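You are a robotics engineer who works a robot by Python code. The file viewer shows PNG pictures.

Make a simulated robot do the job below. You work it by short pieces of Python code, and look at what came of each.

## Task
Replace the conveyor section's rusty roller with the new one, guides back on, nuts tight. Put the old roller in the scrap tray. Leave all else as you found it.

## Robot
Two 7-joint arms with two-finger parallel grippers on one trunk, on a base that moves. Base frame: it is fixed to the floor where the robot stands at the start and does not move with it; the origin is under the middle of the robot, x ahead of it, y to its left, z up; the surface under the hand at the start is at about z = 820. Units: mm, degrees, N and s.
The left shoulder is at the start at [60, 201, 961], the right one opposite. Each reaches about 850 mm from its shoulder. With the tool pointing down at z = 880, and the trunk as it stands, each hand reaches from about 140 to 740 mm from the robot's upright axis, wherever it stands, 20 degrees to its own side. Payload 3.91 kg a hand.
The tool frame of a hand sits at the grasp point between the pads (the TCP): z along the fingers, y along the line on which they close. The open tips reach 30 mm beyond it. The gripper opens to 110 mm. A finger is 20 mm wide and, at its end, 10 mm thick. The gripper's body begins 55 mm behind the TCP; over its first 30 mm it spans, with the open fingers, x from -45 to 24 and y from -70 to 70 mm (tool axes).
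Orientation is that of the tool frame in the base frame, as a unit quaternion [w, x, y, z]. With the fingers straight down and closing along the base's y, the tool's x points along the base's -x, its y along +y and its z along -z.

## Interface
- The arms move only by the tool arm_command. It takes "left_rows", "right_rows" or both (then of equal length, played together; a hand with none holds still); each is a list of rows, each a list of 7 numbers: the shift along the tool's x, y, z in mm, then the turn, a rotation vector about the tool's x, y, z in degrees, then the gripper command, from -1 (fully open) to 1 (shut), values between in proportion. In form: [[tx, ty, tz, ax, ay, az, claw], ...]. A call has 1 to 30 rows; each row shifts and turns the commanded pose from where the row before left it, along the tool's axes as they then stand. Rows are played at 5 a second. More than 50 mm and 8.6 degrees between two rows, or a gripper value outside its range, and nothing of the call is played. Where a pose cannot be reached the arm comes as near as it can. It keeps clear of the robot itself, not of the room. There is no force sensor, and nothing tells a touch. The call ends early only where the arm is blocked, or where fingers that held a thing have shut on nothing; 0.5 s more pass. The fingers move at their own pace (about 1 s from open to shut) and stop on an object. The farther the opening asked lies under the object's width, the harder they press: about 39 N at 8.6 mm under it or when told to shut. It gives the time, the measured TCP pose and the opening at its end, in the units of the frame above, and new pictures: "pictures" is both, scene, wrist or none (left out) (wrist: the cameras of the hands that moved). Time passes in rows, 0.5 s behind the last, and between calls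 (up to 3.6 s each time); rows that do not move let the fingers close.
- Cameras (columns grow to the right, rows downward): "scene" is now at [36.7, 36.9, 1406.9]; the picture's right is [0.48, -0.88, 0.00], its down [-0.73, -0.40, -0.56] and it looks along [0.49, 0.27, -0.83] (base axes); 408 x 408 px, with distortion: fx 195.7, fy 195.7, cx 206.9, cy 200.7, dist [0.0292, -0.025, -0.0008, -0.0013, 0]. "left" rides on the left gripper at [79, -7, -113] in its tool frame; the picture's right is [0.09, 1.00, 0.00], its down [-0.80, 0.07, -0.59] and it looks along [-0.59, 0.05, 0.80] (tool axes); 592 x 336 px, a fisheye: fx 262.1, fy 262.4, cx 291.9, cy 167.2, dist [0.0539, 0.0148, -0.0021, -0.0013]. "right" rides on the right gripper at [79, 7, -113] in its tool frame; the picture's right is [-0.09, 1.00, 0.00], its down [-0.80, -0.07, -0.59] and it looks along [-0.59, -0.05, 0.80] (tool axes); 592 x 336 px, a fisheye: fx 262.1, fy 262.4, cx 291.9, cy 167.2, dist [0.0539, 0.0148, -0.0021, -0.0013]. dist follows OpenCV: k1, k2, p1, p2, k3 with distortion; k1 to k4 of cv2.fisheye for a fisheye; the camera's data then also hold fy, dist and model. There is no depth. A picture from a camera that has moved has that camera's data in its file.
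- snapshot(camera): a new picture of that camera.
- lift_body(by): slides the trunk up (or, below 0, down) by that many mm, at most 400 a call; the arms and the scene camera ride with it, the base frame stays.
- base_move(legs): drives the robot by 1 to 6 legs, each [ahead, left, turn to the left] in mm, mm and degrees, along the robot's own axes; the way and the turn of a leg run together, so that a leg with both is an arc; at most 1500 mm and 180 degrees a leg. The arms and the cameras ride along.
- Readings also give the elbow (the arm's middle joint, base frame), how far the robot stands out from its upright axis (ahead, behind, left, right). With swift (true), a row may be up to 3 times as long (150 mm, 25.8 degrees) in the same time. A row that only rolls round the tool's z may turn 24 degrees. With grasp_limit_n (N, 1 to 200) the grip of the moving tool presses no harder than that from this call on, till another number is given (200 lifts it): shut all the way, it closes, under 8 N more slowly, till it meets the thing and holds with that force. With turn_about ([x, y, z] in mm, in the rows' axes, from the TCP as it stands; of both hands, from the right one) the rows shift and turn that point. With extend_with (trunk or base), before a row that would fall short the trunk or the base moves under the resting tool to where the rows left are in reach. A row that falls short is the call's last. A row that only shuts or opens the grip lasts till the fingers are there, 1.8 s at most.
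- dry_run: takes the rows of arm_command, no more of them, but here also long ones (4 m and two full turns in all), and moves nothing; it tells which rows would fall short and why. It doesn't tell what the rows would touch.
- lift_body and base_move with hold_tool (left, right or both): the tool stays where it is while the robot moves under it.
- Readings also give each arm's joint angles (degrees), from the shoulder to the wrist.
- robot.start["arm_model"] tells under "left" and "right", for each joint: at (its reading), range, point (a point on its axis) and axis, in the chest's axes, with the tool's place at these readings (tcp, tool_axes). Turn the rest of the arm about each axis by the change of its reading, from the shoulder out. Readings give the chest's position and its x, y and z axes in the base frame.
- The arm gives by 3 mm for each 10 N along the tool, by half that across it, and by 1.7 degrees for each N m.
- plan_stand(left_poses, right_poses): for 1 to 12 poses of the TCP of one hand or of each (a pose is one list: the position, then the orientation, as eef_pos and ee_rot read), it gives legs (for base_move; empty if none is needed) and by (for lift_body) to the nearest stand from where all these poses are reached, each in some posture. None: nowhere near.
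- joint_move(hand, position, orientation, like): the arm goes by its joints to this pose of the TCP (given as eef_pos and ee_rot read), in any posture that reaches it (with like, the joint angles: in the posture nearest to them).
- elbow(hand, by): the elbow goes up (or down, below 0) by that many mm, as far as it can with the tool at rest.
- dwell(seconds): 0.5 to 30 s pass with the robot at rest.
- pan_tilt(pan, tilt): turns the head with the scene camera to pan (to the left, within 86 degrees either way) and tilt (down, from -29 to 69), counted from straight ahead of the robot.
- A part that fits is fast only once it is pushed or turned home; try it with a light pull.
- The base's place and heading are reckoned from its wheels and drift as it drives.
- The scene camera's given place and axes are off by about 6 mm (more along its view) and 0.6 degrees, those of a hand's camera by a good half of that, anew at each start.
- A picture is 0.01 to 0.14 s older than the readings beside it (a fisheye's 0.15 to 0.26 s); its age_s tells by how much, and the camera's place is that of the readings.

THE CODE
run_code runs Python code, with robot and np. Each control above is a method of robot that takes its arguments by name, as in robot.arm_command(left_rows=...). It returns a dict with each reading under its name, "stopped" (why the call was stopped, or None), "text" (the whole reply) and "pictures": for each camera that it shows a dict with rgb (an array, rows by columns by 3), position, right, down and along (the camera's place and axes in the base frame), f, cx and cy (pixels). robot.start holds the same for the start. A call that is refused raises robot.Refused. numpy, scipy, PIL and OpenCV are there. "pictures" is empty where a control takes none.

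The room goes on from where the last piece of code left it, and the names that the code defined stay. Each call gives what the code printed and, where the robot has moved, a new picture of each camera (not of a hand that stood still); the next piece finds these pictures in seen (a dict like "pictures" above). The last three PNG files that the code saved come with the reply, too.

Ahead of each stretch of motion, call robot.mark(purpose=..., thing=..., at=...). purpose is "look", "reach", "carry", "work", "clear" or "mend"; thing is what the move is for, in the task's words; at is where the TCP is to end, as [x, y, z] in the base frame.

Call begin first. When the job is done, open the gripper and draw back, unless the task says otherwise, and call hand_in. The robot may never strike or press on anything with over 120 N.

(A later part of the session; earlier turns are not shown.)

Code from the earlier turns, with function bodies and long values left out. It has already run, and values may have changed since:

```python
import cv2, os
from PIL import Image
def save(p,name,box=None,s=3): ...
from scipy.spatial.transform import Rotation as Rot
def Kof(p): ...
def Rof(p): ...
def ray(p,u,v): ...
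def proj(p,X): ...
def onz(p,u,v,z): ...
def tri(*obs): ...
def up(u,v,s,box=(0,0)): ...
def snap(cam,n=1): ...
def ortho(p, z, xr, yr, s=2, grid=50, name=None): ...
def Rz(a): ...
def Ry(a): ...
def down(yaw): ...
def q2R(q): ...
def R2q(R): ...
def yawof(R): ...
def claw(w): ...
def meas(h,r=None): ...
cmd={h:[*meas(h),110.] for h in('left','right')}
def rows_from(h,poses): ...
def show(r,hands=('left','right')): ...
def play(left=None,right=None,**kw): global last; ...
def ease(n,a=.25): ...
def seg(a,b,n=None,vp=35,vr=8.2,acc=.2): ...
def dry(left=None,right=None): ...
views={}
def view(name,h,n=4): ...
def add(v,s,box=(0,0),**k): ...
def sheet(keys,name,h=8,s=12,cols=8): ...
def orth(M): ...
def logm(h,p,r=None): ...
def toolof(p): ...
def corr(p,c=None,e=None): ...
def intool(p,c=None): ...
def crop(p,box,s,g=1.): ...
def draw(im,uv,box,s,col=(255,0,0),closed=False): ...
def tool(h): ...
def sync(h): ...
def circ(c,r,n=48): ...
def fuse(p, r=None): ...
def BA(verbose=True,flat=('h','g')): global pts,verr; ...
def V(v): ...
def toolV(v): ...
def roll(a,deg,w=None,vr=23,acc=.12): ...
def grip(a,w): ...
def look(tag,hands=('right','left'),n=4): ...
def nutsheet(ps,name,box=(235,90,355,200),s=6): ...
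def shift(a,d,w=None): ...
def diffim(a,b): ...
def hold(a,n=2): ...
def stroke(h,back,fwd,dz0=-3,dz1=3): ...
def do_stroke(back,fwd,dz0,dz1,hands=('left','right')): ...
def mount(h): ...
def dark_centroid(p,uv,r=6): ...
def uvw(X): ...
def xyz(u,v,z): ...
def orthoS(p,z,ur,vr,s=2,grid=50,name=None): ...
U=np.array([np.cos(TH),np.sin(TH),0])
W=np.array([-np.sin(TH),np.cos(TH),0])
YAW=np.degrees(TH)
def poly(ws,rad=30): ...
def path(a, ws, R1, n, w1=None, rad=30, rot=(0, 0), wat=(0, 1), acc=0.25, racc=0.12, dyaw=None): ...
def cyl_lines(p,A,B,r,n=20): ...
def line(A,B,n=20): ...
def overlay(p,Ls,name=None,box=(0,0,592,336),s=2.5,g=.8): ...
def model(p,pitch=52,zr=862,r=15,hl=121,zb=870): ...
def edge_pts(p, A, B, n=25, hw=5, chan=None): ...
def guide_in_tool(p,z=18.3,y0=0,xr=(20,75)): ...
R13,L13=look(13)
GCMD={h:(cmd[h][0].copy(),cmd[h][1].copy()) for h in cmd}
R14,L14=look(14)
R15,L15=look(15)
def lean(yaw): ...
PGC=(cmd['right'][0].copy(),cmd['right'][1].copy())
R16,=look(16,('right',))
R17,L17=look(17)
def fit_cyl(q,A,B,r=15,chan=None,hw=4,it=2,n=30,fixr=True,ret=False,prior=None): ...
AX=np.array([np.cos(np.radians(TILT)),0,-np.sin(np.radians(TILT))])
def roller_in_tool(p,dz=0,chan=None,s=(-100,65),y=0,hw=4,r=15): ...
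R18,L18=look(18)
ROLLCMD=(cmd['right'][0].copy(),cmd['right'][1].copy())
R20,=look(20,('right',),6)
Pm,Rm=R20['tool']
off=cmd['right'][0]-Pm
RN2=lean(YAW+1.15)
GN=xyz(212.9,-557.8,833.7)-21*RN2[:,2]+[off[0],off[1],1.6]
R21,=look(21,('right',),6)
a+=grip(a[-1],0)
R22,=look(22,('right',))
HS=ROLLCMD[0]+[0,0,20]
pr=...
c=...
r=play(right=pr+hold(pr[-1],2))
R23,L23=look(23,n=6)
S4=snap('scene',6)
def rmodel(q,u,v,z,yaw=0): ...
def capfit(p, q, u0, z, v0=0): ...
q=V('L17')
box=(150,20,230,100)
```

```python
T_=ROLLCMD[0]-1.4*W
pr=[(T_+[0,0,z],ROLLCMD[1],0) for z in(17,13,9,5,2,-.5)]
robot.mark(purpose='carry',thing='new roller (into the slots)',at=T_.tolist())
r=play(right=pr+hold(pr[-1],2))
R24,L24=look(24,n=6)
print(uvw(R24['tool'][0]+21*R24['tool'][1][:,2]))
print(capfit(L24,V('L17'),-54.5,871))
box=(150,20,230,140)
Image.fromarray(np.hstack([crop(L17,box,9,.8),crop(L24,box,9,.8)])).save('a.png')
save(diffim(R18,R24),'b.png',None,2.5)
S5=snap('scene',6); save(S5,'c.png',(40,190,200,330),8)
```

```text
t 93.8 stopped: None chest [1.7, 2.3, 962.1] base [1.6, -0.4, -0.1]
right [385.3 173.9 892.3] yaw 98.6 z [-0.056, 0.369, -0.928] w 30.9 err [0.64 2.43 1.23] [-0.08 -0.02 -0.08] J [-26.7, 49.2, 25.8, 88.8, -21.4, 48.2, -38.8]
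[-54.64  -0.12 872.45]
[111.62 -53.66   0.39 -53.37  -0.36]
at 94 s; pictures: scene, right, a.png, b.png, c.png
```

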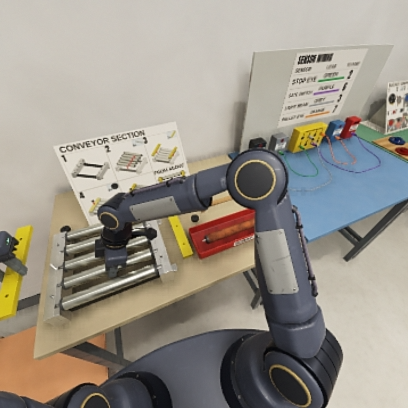

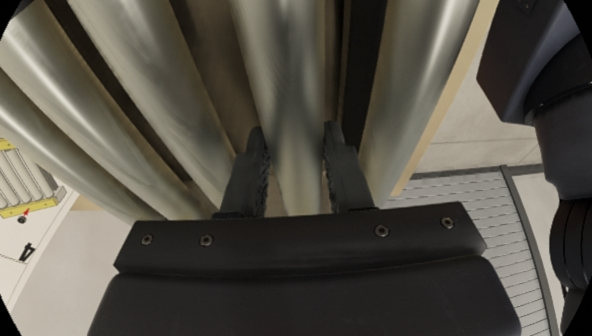

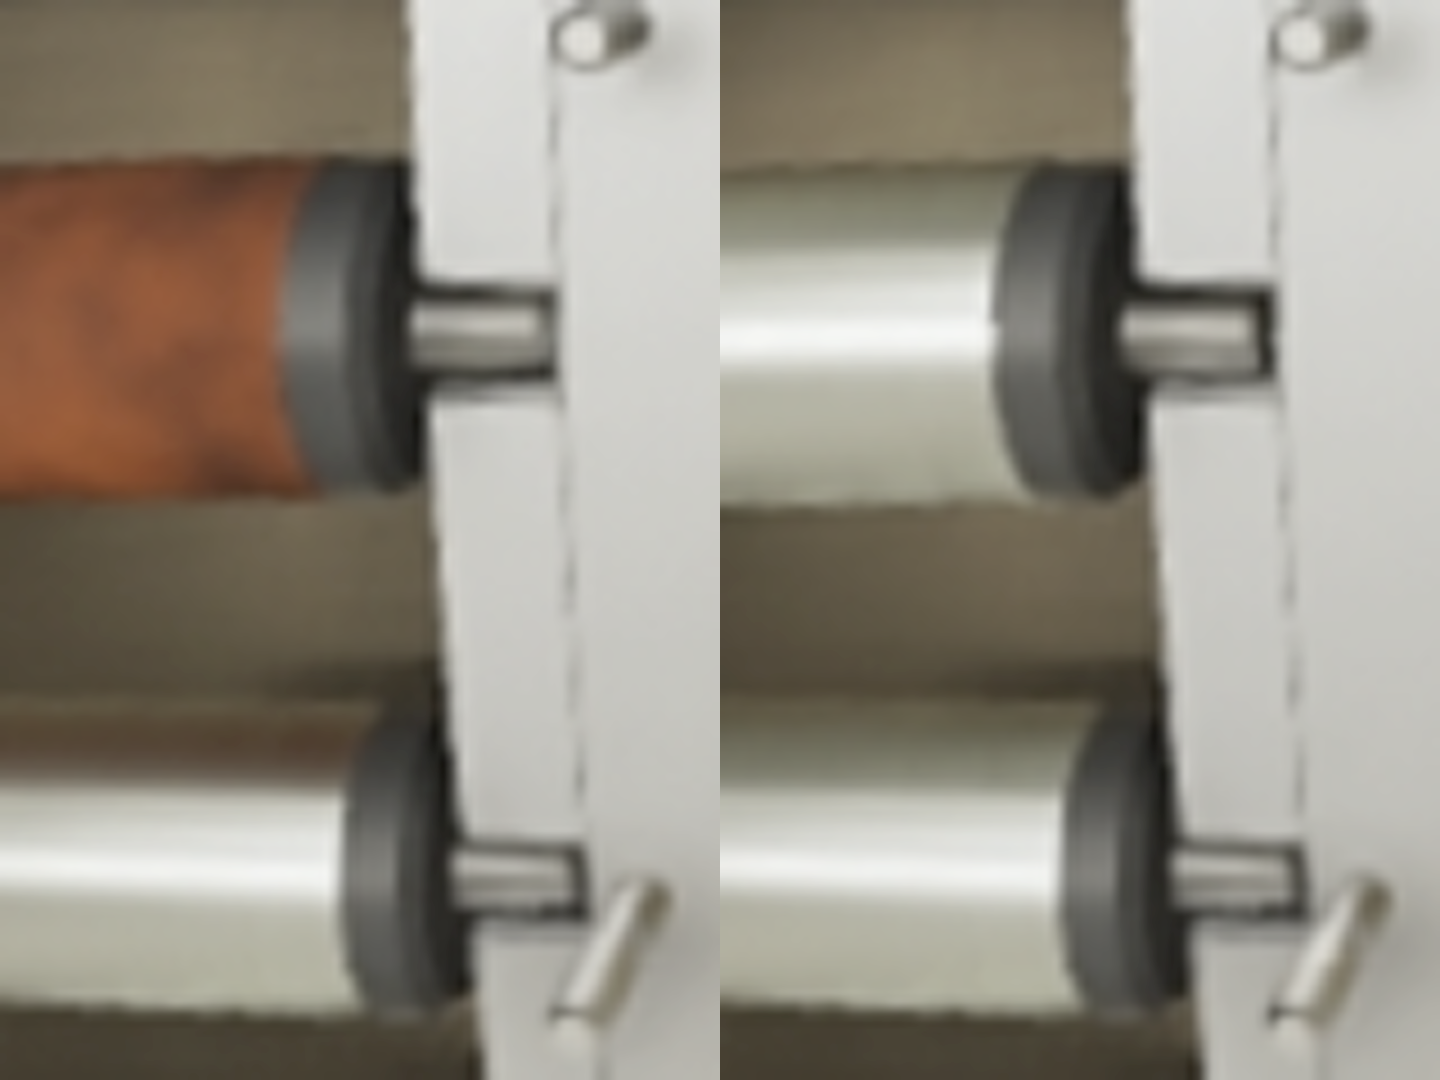

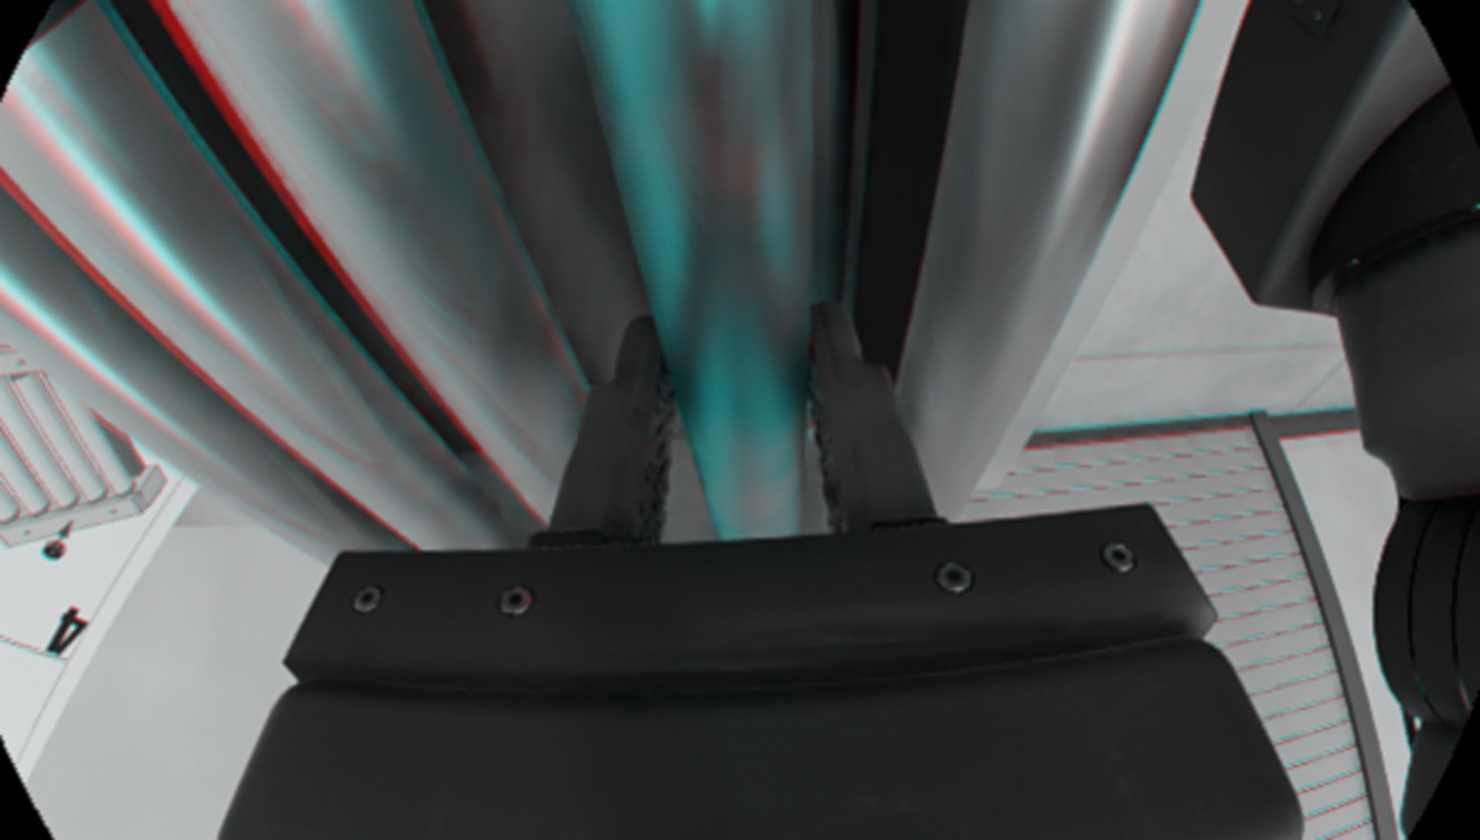

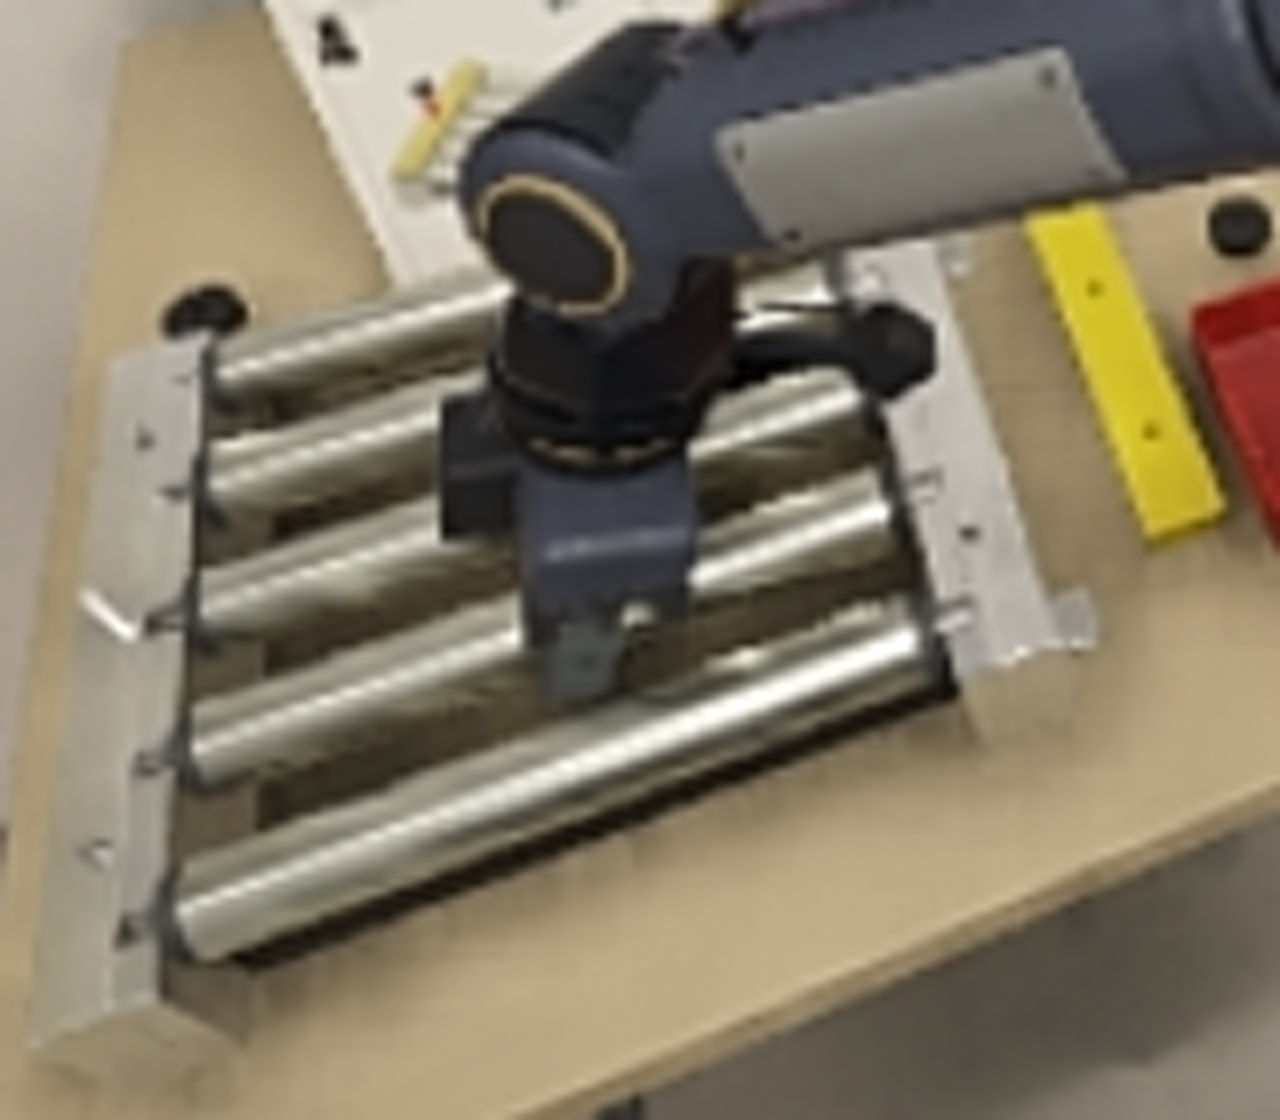

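```python
robot.mark(purpose='work',thing='new roller (press home)',at=T_.tolist())
a=shift(cmd['right'],.3*W-.3*U+[0,0,-2.5]); r=play(right=a*2)
R25,L25=look(25,n=3)
robot.mark(purpose='clear',thing='new roller',at=T_.tolist())
a=shift(cmd['right'],[0,0,2.5]); a+=grip(a[-1],44); r=play(right=a)
pr=path(cmd['right'],[cmd['right'][0]+[0,0,68],PGC[0]+[0,0,108],PGC[0]+[0,0,.5]],PGC[1],17,w1=46,rad=[25,35],rot=(2,2),dyaw=-90)
for b in pr: print(uvw(b[0]),round(yawof(b[1])))
dry(None,pr)
```

```text
t 94.3 stopped: None chest [1.4, 2.1, 962.2] base [1.6, -0.4, -0.1]
right [385.3 173.8 892.3] yaw 98.5 z [-0.054, 0.368, -0.928] w 30.9 err [0.98 2.08 3.73] [-0.17 -0.09 -0.18] J [-26.8, 49.2, 25.8, 88.8, -21.5, 48.1, -38.8]
t 95.5 stopped: None chest [1.6, 2.3, 962.0] base [1.6, -0.4, -0.1]
right [385.7 173.7 890.6] yaw 98.4 z [-0.054, 0.373, -0.926] w 43.9 err [ 1.38  1.98 -0.47] [ 0.16 -0.05 -0.26] J [-26.6, 49.2, 25.8, 89.2, -21.5, 47.5, -38.8]
len 379 max step 29.8 mm 8.09 deg
[-55.81 -10.23 894.57] 99
[-55.81 -10.23 905.07] 99
[-55.81 -10.23 922.57] 96
[-55.07 -12.36 946.78] 89
[-46.9  -35.68 959.09] 81
[-37.08 -63.76 959.1 ] 73
[-27.25 -91.85 959.12] 66
[ -17.42 -119.93  959.14] 58
[  -7.6  -148.01  959.15] 50
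[   2.23 -176.09  959.17] 42
[  12.01 -204.02  957.43] 34
[  18.5  -222.58  937.11] 26
[  19.  -224.   907.7] 18
[  19.  -224.   883.2] 11
[  19.  -224.   865.7] 9
[  19.  -224.   855.2] 9
[  19.  -224.   851.7] 9
every row is in reach
at 95 s; pictures: scene, right
```

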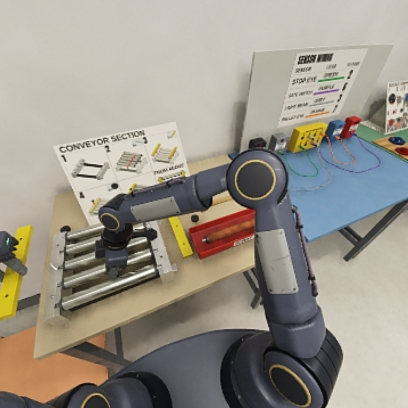

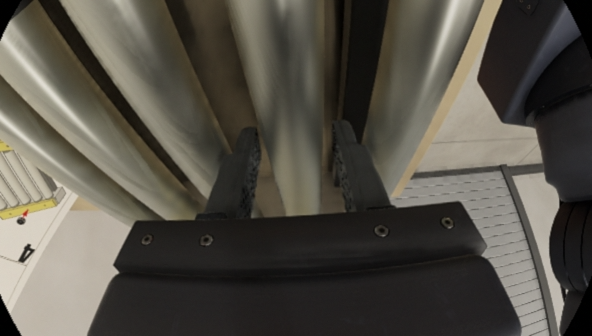

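```python
robot.mark(purpose='reach',thing='right guide',at=pr[-1][0].tolist())
r=play(right=pr+hold(pr[-1],2))
R26,L26=look(26)
save(diffim(R16,R26),'a.png',None,2.5)
save(R26,'b.png',(440,0,592,220),6)
for p in(R13,R15,R16,R26):
    q=intool(p); guide_in_tool(p,18.7,0)
    if p is not R13: print(onz(q,*dark_centroid(p,proj(q,[57,0,18.7])[0],10),18.7),onz(q,*dark_centroid(p,proj(q,[-26,0,18.7])[0],7),18.7))
```

```text
t 99.3 stopped: None chest [1.7, 2.0, 962.0] base [1.6, -0.4, -0.1]
right [492.  -27.4 850.8] yaw 8.6 z [-0.0, 0.006, -1.0] w 46.9 err [ 1.48  0.92 -0.9 ] [ 0.34  0.03 -0.22] J [-27.3, 45.2, -4.4, 86.8, -17.8, 57.6, 26.2]
edges slope deg [-0.05  0.24] y@0 [-17.16  16.78] mid y@0 -0.19 y@55 -0.10 width@45 34.16
edges slope deg [0.   0.04] y@0 [-17.32  16.82] mid y@0 -0.25 y@55 -0.22 width@45 34.17
[57.26 -0.24 18.7 ] [-26.05  -0.35  18.7 ]
edges slope deg [0.01 0.07] y@0 [-17.45  16.86] mid y@0 -0.30 y@55 -0.26 width@45 34.36
[56.9  -0.29 18.7 ] [-27.02  -0.39  18.7 ]
edges slope deg [-0.1  -0.03] y@0 [-18.15  16.38] mid y@0 -0.88 y@55 -0.94 width@45 34.59
[56.68 -0.95 18.7 ] [-27.66  -0.94  18.7 ]
at 99 s; pictures: scene, right, a.png, b.png
```

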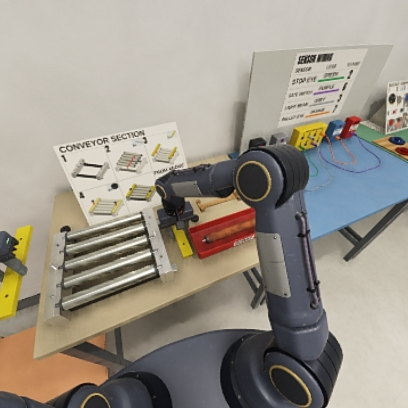

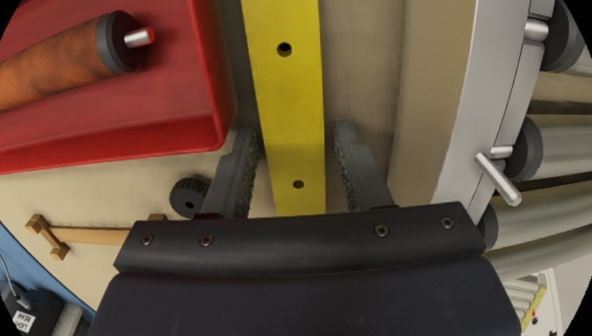

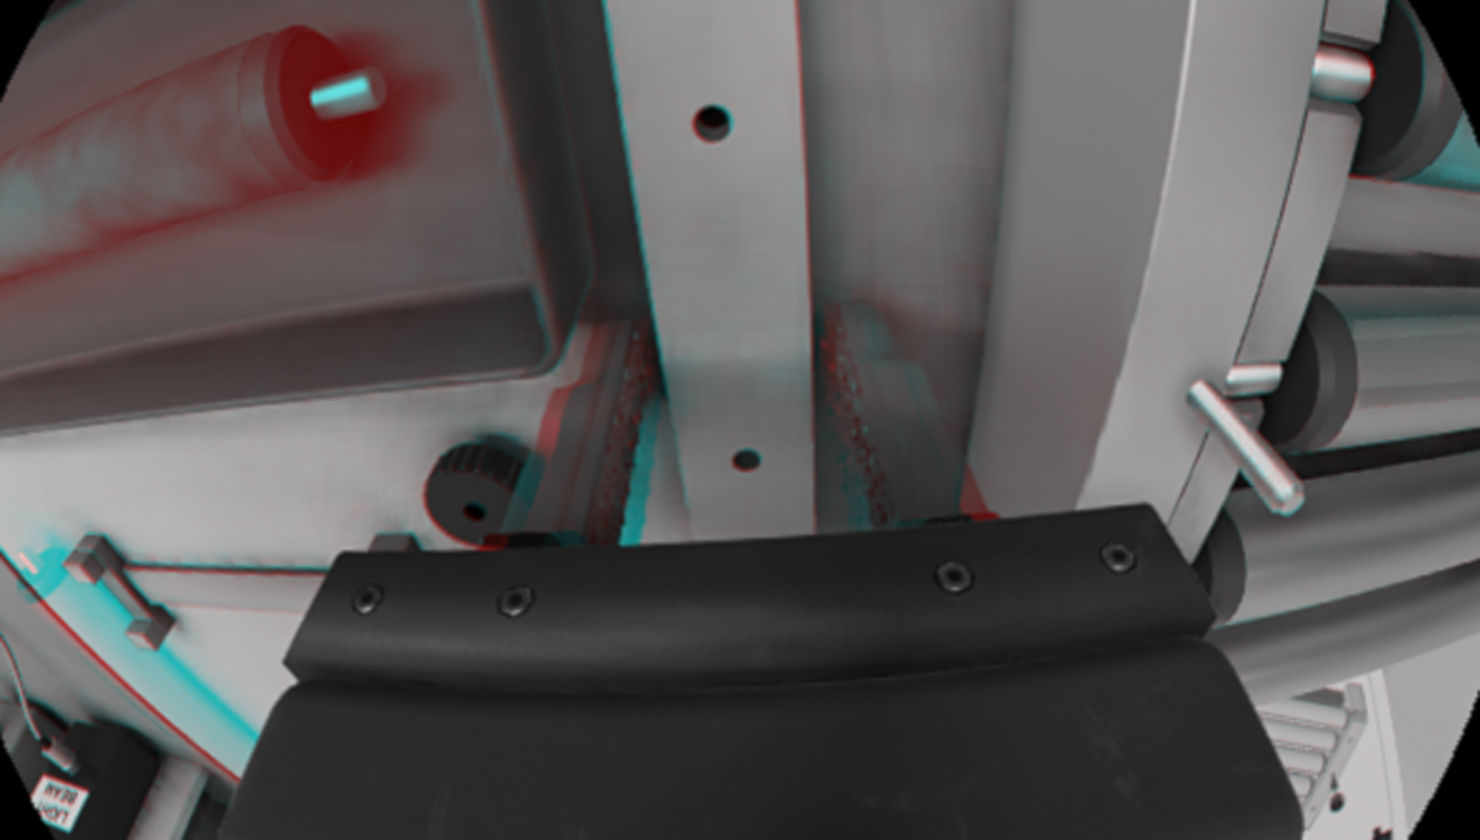

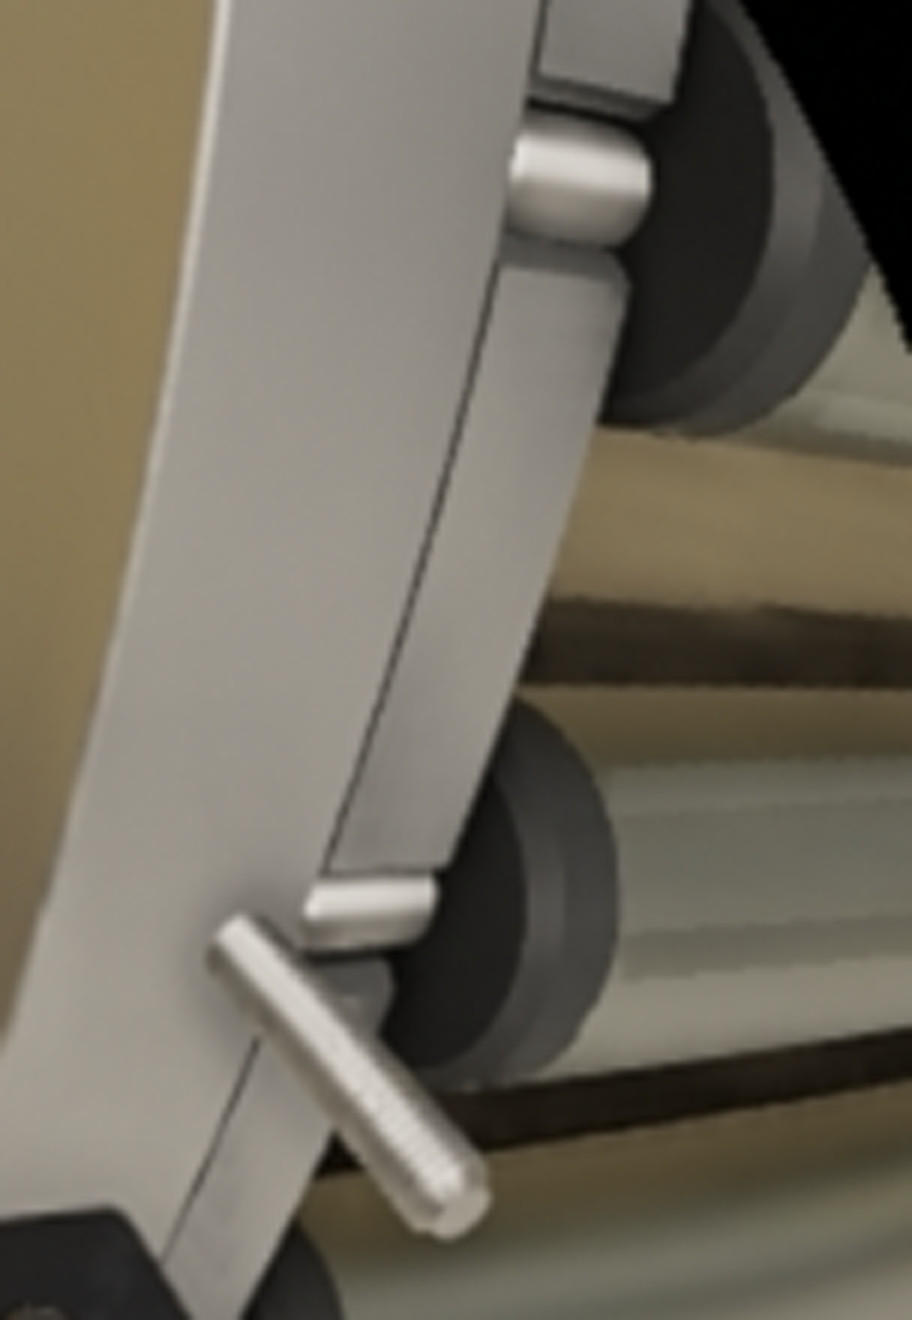

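```python
print('stud top',uvw(tri((V('R26'),*up(455,1213,6,(440,0))),(V('R12'),*up(302,1208,7,(255,25))))[0]))
a=shift(cmd['right'],-.7*W+[0,0,1.4],42); a+=grip(a[-1],0)
robot.mark(purpose='reach',thing='right guide',at=a[-1][0].tolist())
r=play(right=a)
HG={h:GCMD[h][0]+[0,0,35] for h in cmd}
pr=path(cmd['right'],[cmd['right'][0]+[0,0,118],HG['right']+[0,0,22],HG['right']],GCMD['right'][1],13,rad=[35,20])
pl=hold(tuple(cmd['left']),5)+path(cmd['left'],[HG['left']+[0,0,20],HG['left']],GCMD['left'][1],8,rad=20)
for b in pr: print(uvw(b[0]))
robot.mark(purpose='carry',thing='both guides',at=HG['right'].tolist())
r=play(pl,pr+hold(pr[-1],2))
R27,L27=look(27,n=6)
for p in(R27,L15,L27):
    q=intool(p); guide_in_tool(p,18.7,0); print(onz(q,*dark_centroid(p,proj(q,[57,0,18.7])[0],10),18.7),onz(q,*dark_centroid(p,proj(q,[-26,0,18.7])[0],7),18.7))
for v in('R13','R14','R27','L13','L14','L27'): print(v,uvw(views[v]['tool'][0]))
save(R27,'a.png',None,2.5);save(L27,'b.png',None,2.5)
```

```text
stud top [   1.   -141.96  907.75]
t 100.2 stopped: None chest [1.7, 2.1, 962.1] base [1.6, -0.4, -0.1]
right [491.  -27.2 851.8] yaw 8.5 z [-0.002, 0.004, -1.0] w 33.2 err [ 0.38  1.81 -1.3 ] [ 0.22  0.13 -0.33] J [-27.3, 45.1, -4.4, 86.6, -17.7, 58.0, 26.1]
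len 215 max step 22.0 mm 0.00 deg
len 75 max step 12.5 mm 0.00 deg
[  19.   -224.7   856.49]
[  19.   -224.7   866.64]
[  19.   -224.7   883.57]
[  19.   -224.7   905.37]
[  19.   -224.7   927.38]
[  18.25 -223.33  949.26]
[  12.07 -212.1   966.38]
[   1.78 -193.39  970.6 ]
[  -8.83 -174.11  970.3 ]
[ -19.32 -155.02  969.67]
[ -25.83 -143.18  961.32]
[ -25.99 -142.9   951.19]
[ -25.99 -142.9   947.8 ]
t 103.3 stopped: None chest [1.7, 2.1, 962.0] base [1.6, -0.4, -0.1]
left [391.4 327.  947.7] yaw 8.7 z [0.0, -0.004, -1.0] w 33.4 err [-0.07  1.13 -0.1 ] [-0.23 -0.02  0.04] J [4.3, 7.2, -5.1, 103.9, -20.6, 66.8, 7.2]
right [436.   45.9 946.9] yaw 8.5 z [-0.006, 0.002, -1.0] w 33.2 err [ 2.19  0.83 -0.9 ] [ 0.09  0.35 -0.33] J [-39.4, 39.2, -1.5, 82.9, -15.3, 71.3, 36.3]
edges slope deg [-0.15 -0.  ] y@0 [-17.06  16.83] mid y@0 -0.11 y@55 -0.19 width@45 34.01
[55.91 -0.5  18.7 ] [-25.94  -0.28  18.7 ]
edges slope deg [0.1  0.04] y@0 [-17.14  16.91] mid y@0 -0.11 y@55 -0.05 width@45 34.00
[57.49  0.61 18.7 ] [-24.14  -0.25  18.7 ]
edges slope deg [0.01 0.02] y@0 [-17.02  16.98] mid y@0 -0.02 y@55 -0.00 width@45 34.02
[58.26 -0.05 18.7 ] [-24.18  -0.2   18.7 ]
R13 [ -24.81 -142.26  911.77]
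R14 [ -25.27 -141.89  921.22]
R27 [ -23.75 -140.95  947.18]
L13 [-24.46 141.18 912.25]
L14 [-24.13 142.32 921.93]
L27 [-24.76 142.32 947.26]
at 103 s; pictures: scene, right, left, a.png, b.png
```

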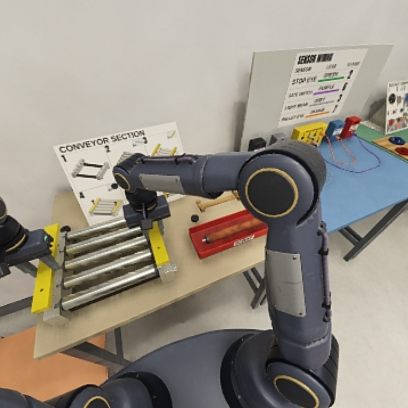

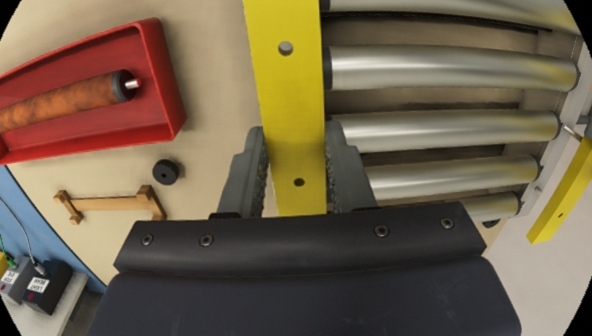

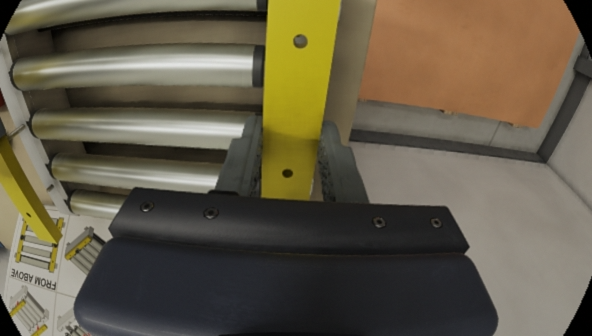

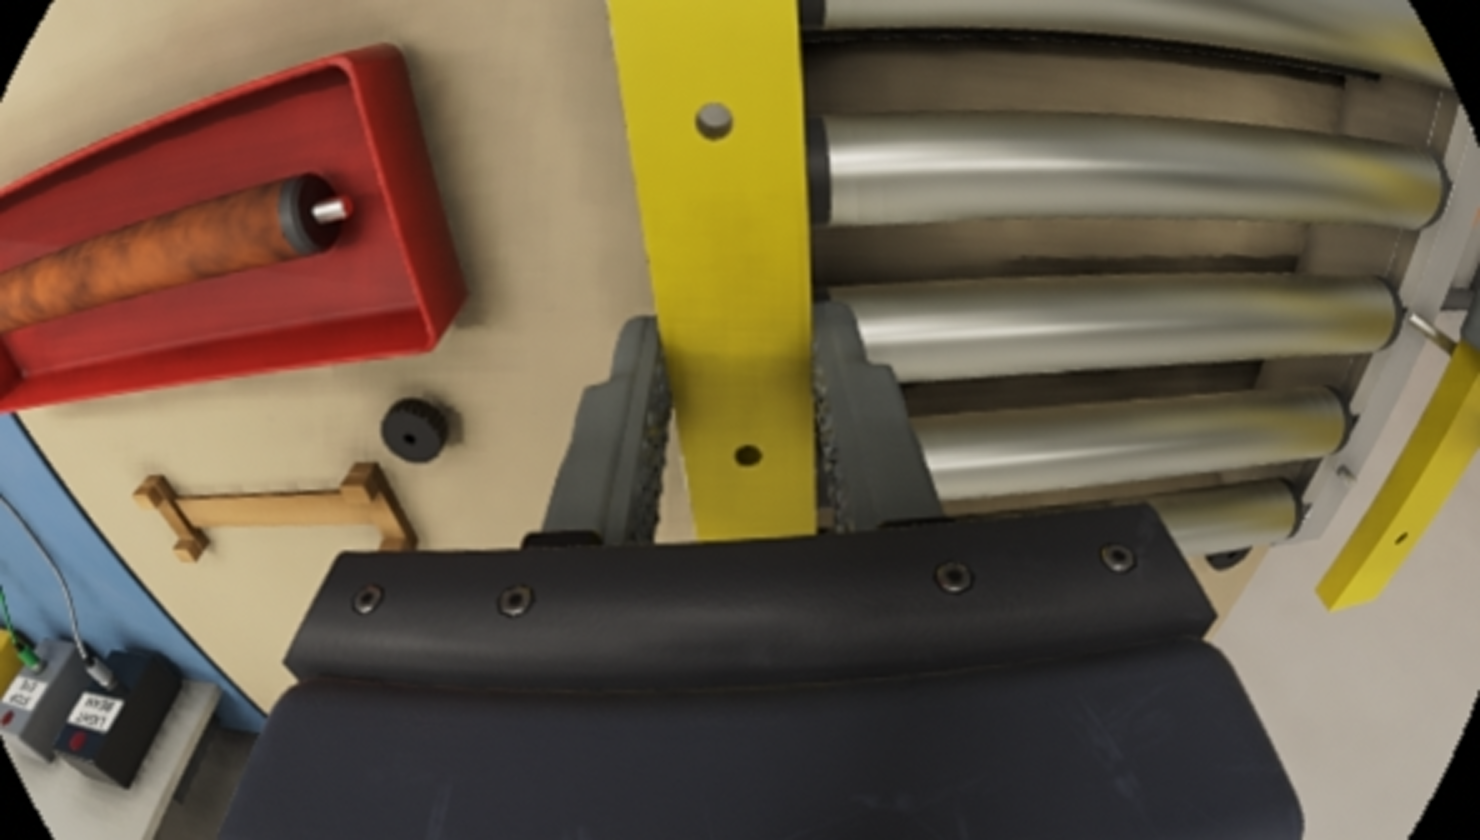

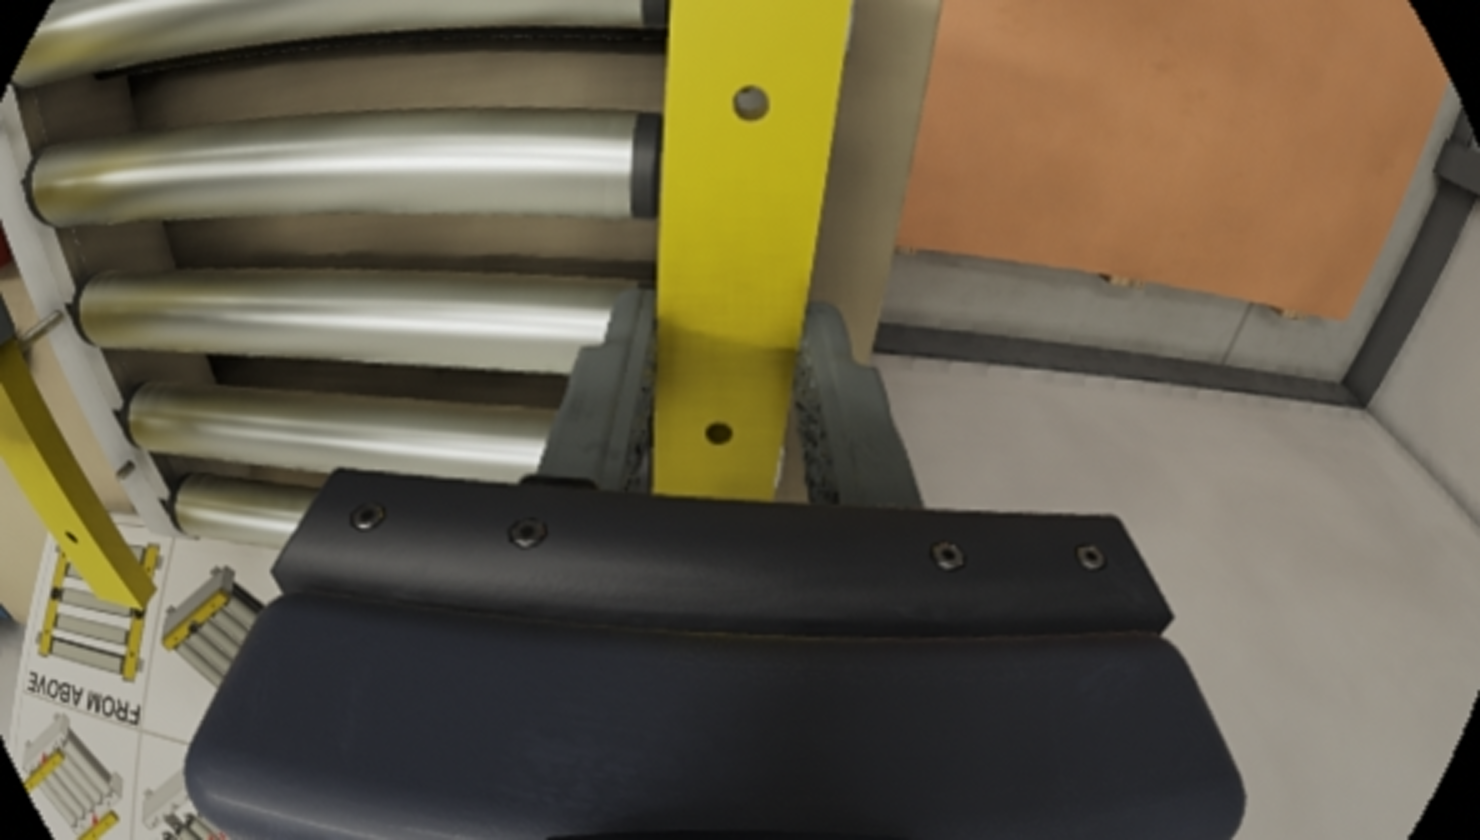

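```python
def posed(p,P,R):
    t,M=mount(p['cam']); q=dict(p); q['position']=np.array(P)+R@t; q['right'],q['down'],q['along']=(R@M).T; return corr(q)
def goff(v,z,dbg=None):
    p=views[v]; sg=1 if p['cam']=='left' else -1; q=posed(p,xyz(-25,sg*142,z),down(YAW)); out=[];E=[]
    for k,side in((-2,1),(0,1)):
        Ls=cyl_lines(q,xyz(55*k,sg*(100 if k else 75),870.6),xyz(55*k,-sg*20,870.6),16)[:2]
        l=max(Ls,key=lambda l:side*uvw(l[0])[0]); e=edge_pts(q,l[0],l[-1],40,3); E.append(e); X=np.array([uvw(onz(q,*uv,l[0][2])) for uv in e])
        c=np.polyfit(X[:,1]-sg*142,X[:,0]-uvw(l[0])[0],1); out+=[c[1],-np.degrees(c[0])]
    ua=(-101,-97)
    e=edge_pts(q,xyz(ua[0],sg*113.6,883.5),xyz(ua[1],sg*113.6,880),9,4); E.append(e); out.append(np.median([uvw(onz(q,*uv,882))[1] for uv in e])-sg*113.6)
    if sg>0: e=edge_pts(q,xyz(-95,208.4,817),xyz(10,208.4,817),30,4,[1,-1,0]); vv=208.4;zz=817
    else: e=edge_pts(q,xyz(-90,-257,817),xyz(-15,-257,817),30,4,[1,-1,0]); vv=-257;zz=817
    E.append(e); X=np.array([uvw(onz(q,*uv,zz)) for uv in e]); out.append(X[:,1].mean()-vv)
    print(v,'du,yaw(k-2) du,yaw(k0) dv(cap) dv(edge)',np.array(out))
    if dbg:
        im=crop(p,(0,0,592,336),2.5)
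        for uv in np.vstack(E): cv2.circle(im,tuple(int(x) for x in (uv+.5)*2.5),1,(255,0,0),-1)
        Image.fromarray(im).save(dbg)
    return np.array(out)
for v,z in(('R13',912),('R14',921.7),('R27',947),('L13',912.2),('L14',922),('L27',947.2)): goff(v,z,{'R27':'a.png','L27':'b.png'}.get(v))
save(np.vstack([diffim(R14,R27),diffim(L14,L27)]),'c.png',None,2)
```

```text
R13 du,yaw(k-2) du,yaw(k0) dv(cap) dv(edge) [ 1.36  0.06  2.32 -0.09  0.21 -0.05]
R14 du,yaw(k-2) du,yaw(k0) dv(cap) dv(edge) [ 1.39  0.02  1.88 -0.31  0.65 -1.07]
R27 du,yaw(k-2) du,yaw(k0) dv(cap) dv(edge) [-0.02  0.07  2.06  0.23 -0.51  0.27]
L13 du,yaw(k-2) du,yaw(k0) dv(cap) dv(edge) [ 0.42 -0.06  2.98 -0.45  0.59  2.14]
L14 du,yaw(k-2) du,yaw(k0) dv(cap) dv(edge) [ 0.79 -0.08  2.81 -0.04 -0.12  2.58]
L27 du,yaw(k-2) du,yaw(k0) dv(cap) dv(edge) [ 0.59 -0.05  2.95 -0.22  0.28  2.01]
at 103 s; pictures: a.png, b.png, c.png
```

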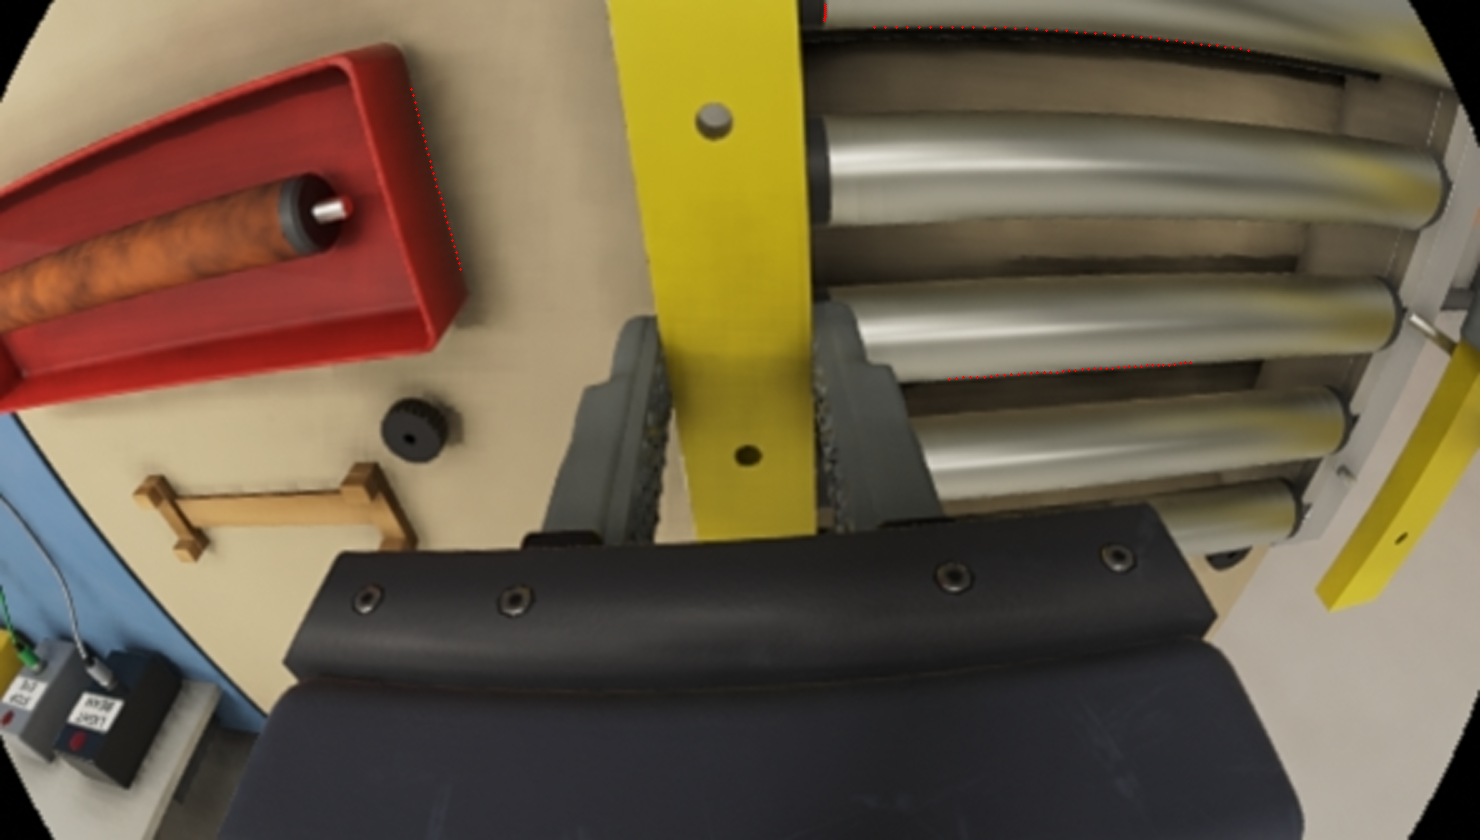

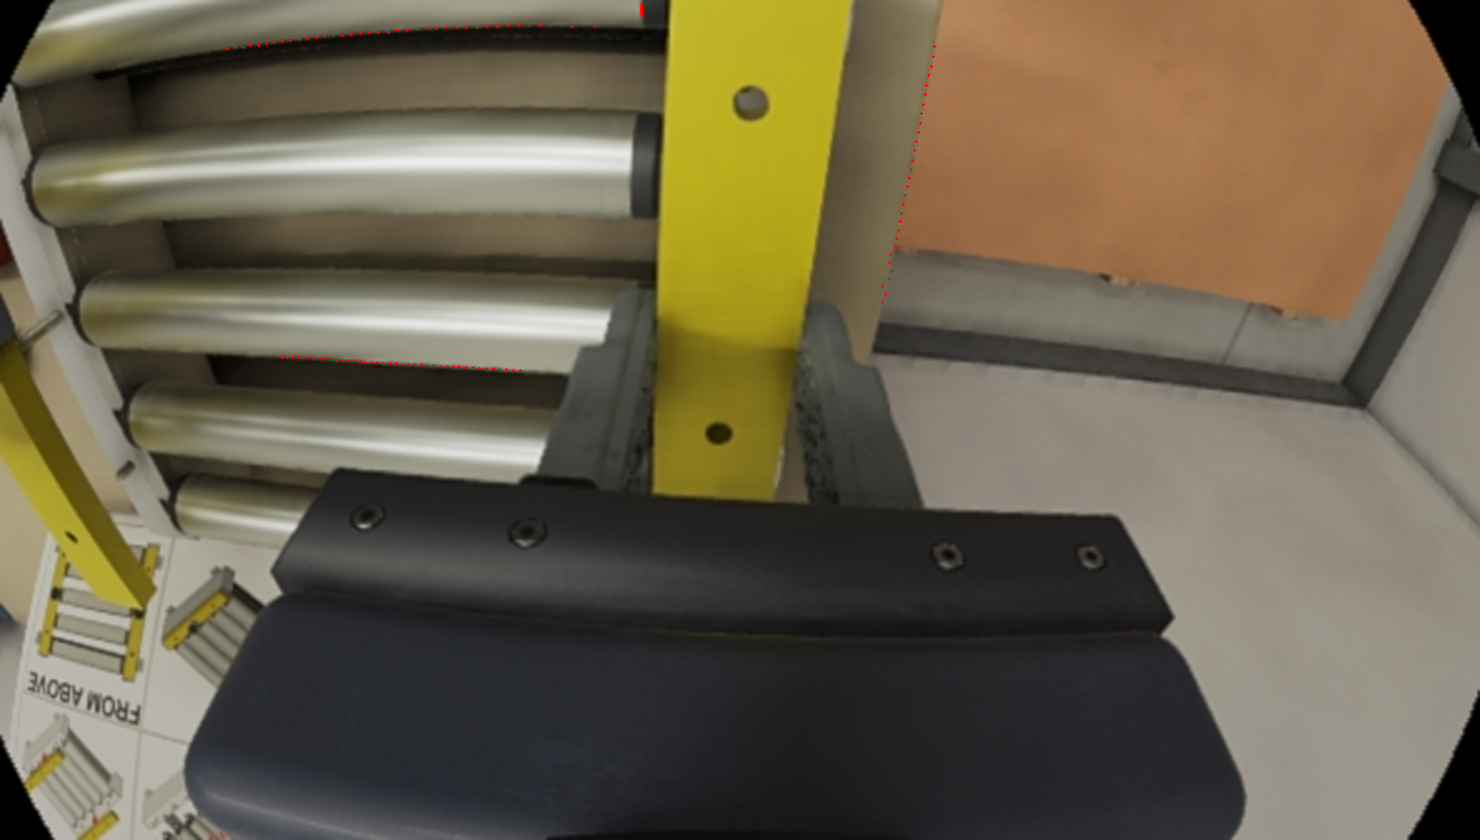

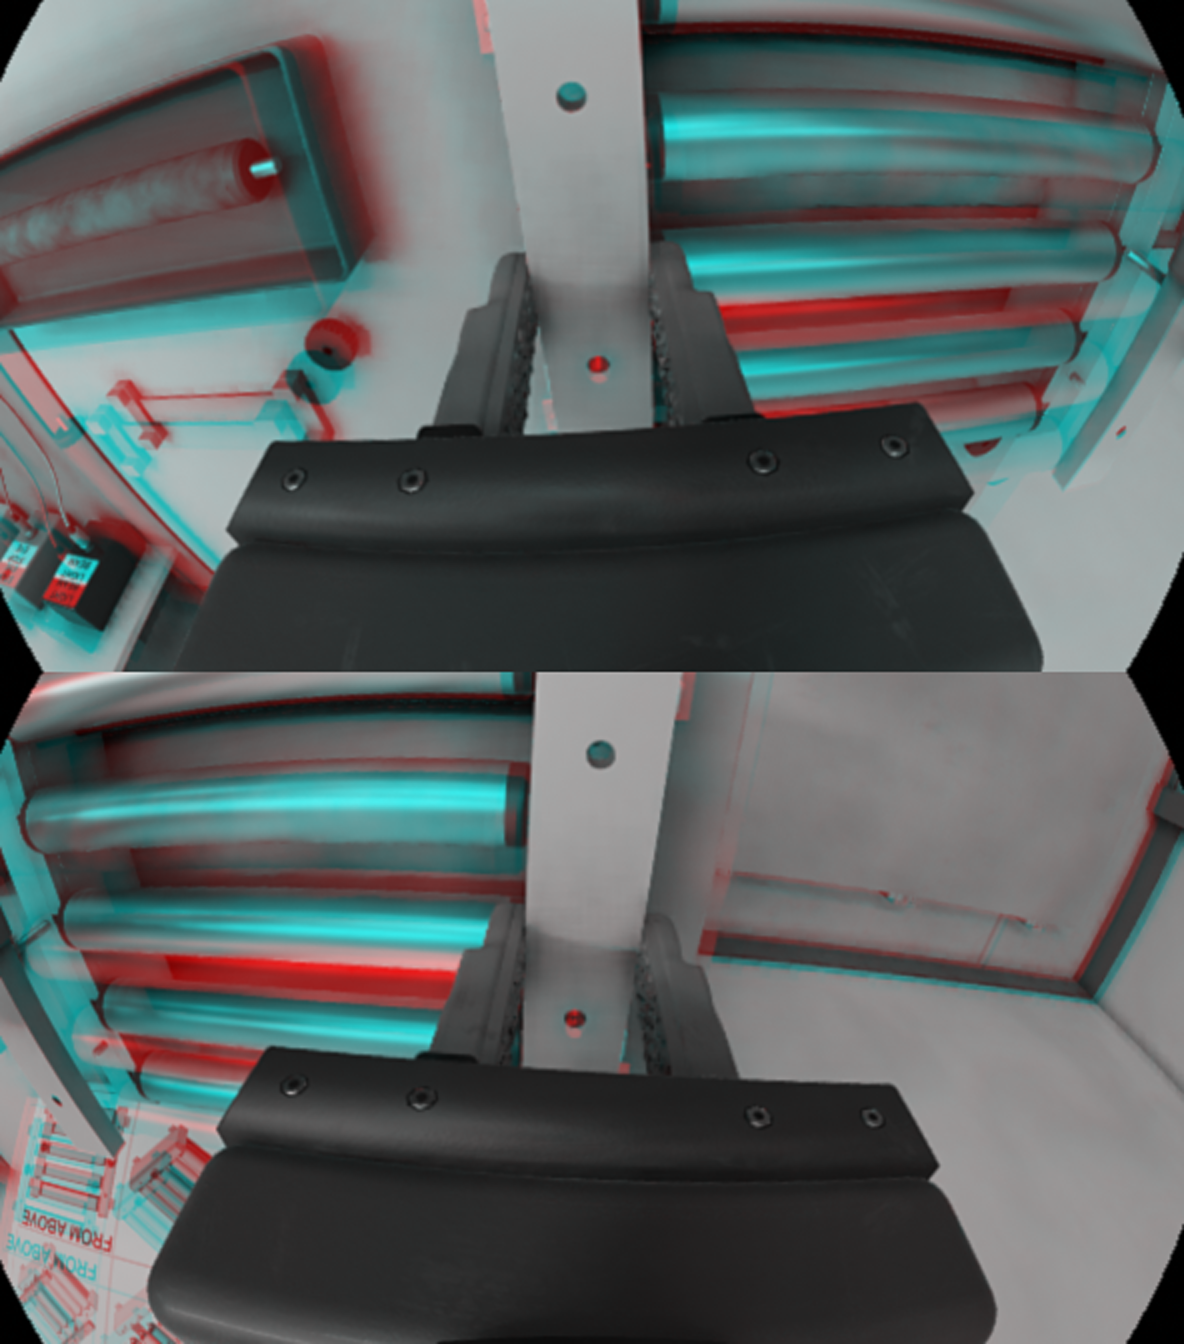

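```python
G2={'left':GCMD['left'][0]+.1*U-.2*W,'right':GCMD['right'][0]-1.1*U-.55*W}
P={h:[(G2[h]+[0,0,z],GCMD[h][1],0) for z in(33,30,27,24,21,18,18)] for h in cmd}
robot.mark(purpose='carry',thing='both guides (onto the studs)',at=(G2['right']+[0,0,18]).tolist())
r=play(**P)
R28,L28=look(28)
for v in('R28','L28'): print(uvw(views[v]['tool'][0])); goff(v,views[v]['tool'][0][2])
Image.fromarray(np.hstack([crop(p,(255,20,335,210),5) for p in(R14,R28,L14,L28)])).save('a.png')
```

```text
t 105.0 stopped: None chest [1.7, 2.1, 962.0] base [1.6, -0.4, -0.1]
left [391.9 326.5 930.6] yaw 8.7 z [0.0, -0.004, -1.0] w 33.4 err [ 0.3   0.81 -0.2 ] [-0.23 -0.02  0.04] J [4.8, 8.5, -5.5, 105.5, -20.9, 63.8, 7.4]
right [434.2  46.1 930.3] yaw 8.5 z [-0.004, 0.002, -1.0] w 33.2 err [ 1.39  1.74 -0.5 ] [ 0.1   0.24 -0.33] J [-39.1, 40.0, -1.7, 84.9, -15.6, 68.4, 36.6]
[ -25.48 -141.7   930.81]
R28 du,yaw(k-2) du,yaw(k0) dv(cap) dv(edge) [ 0.8   0.    2.58 -0.07  0.2   0.28]
[-25.04 141.59 929.98]
L28 du,yaw(k-2) du,yaw(k0) dv(cap) dv(edge) [ 0.39 -0.04  2.85 -0.38  0.89  2.19]
at 105 s; pictures: scene, right, left, a.png
```

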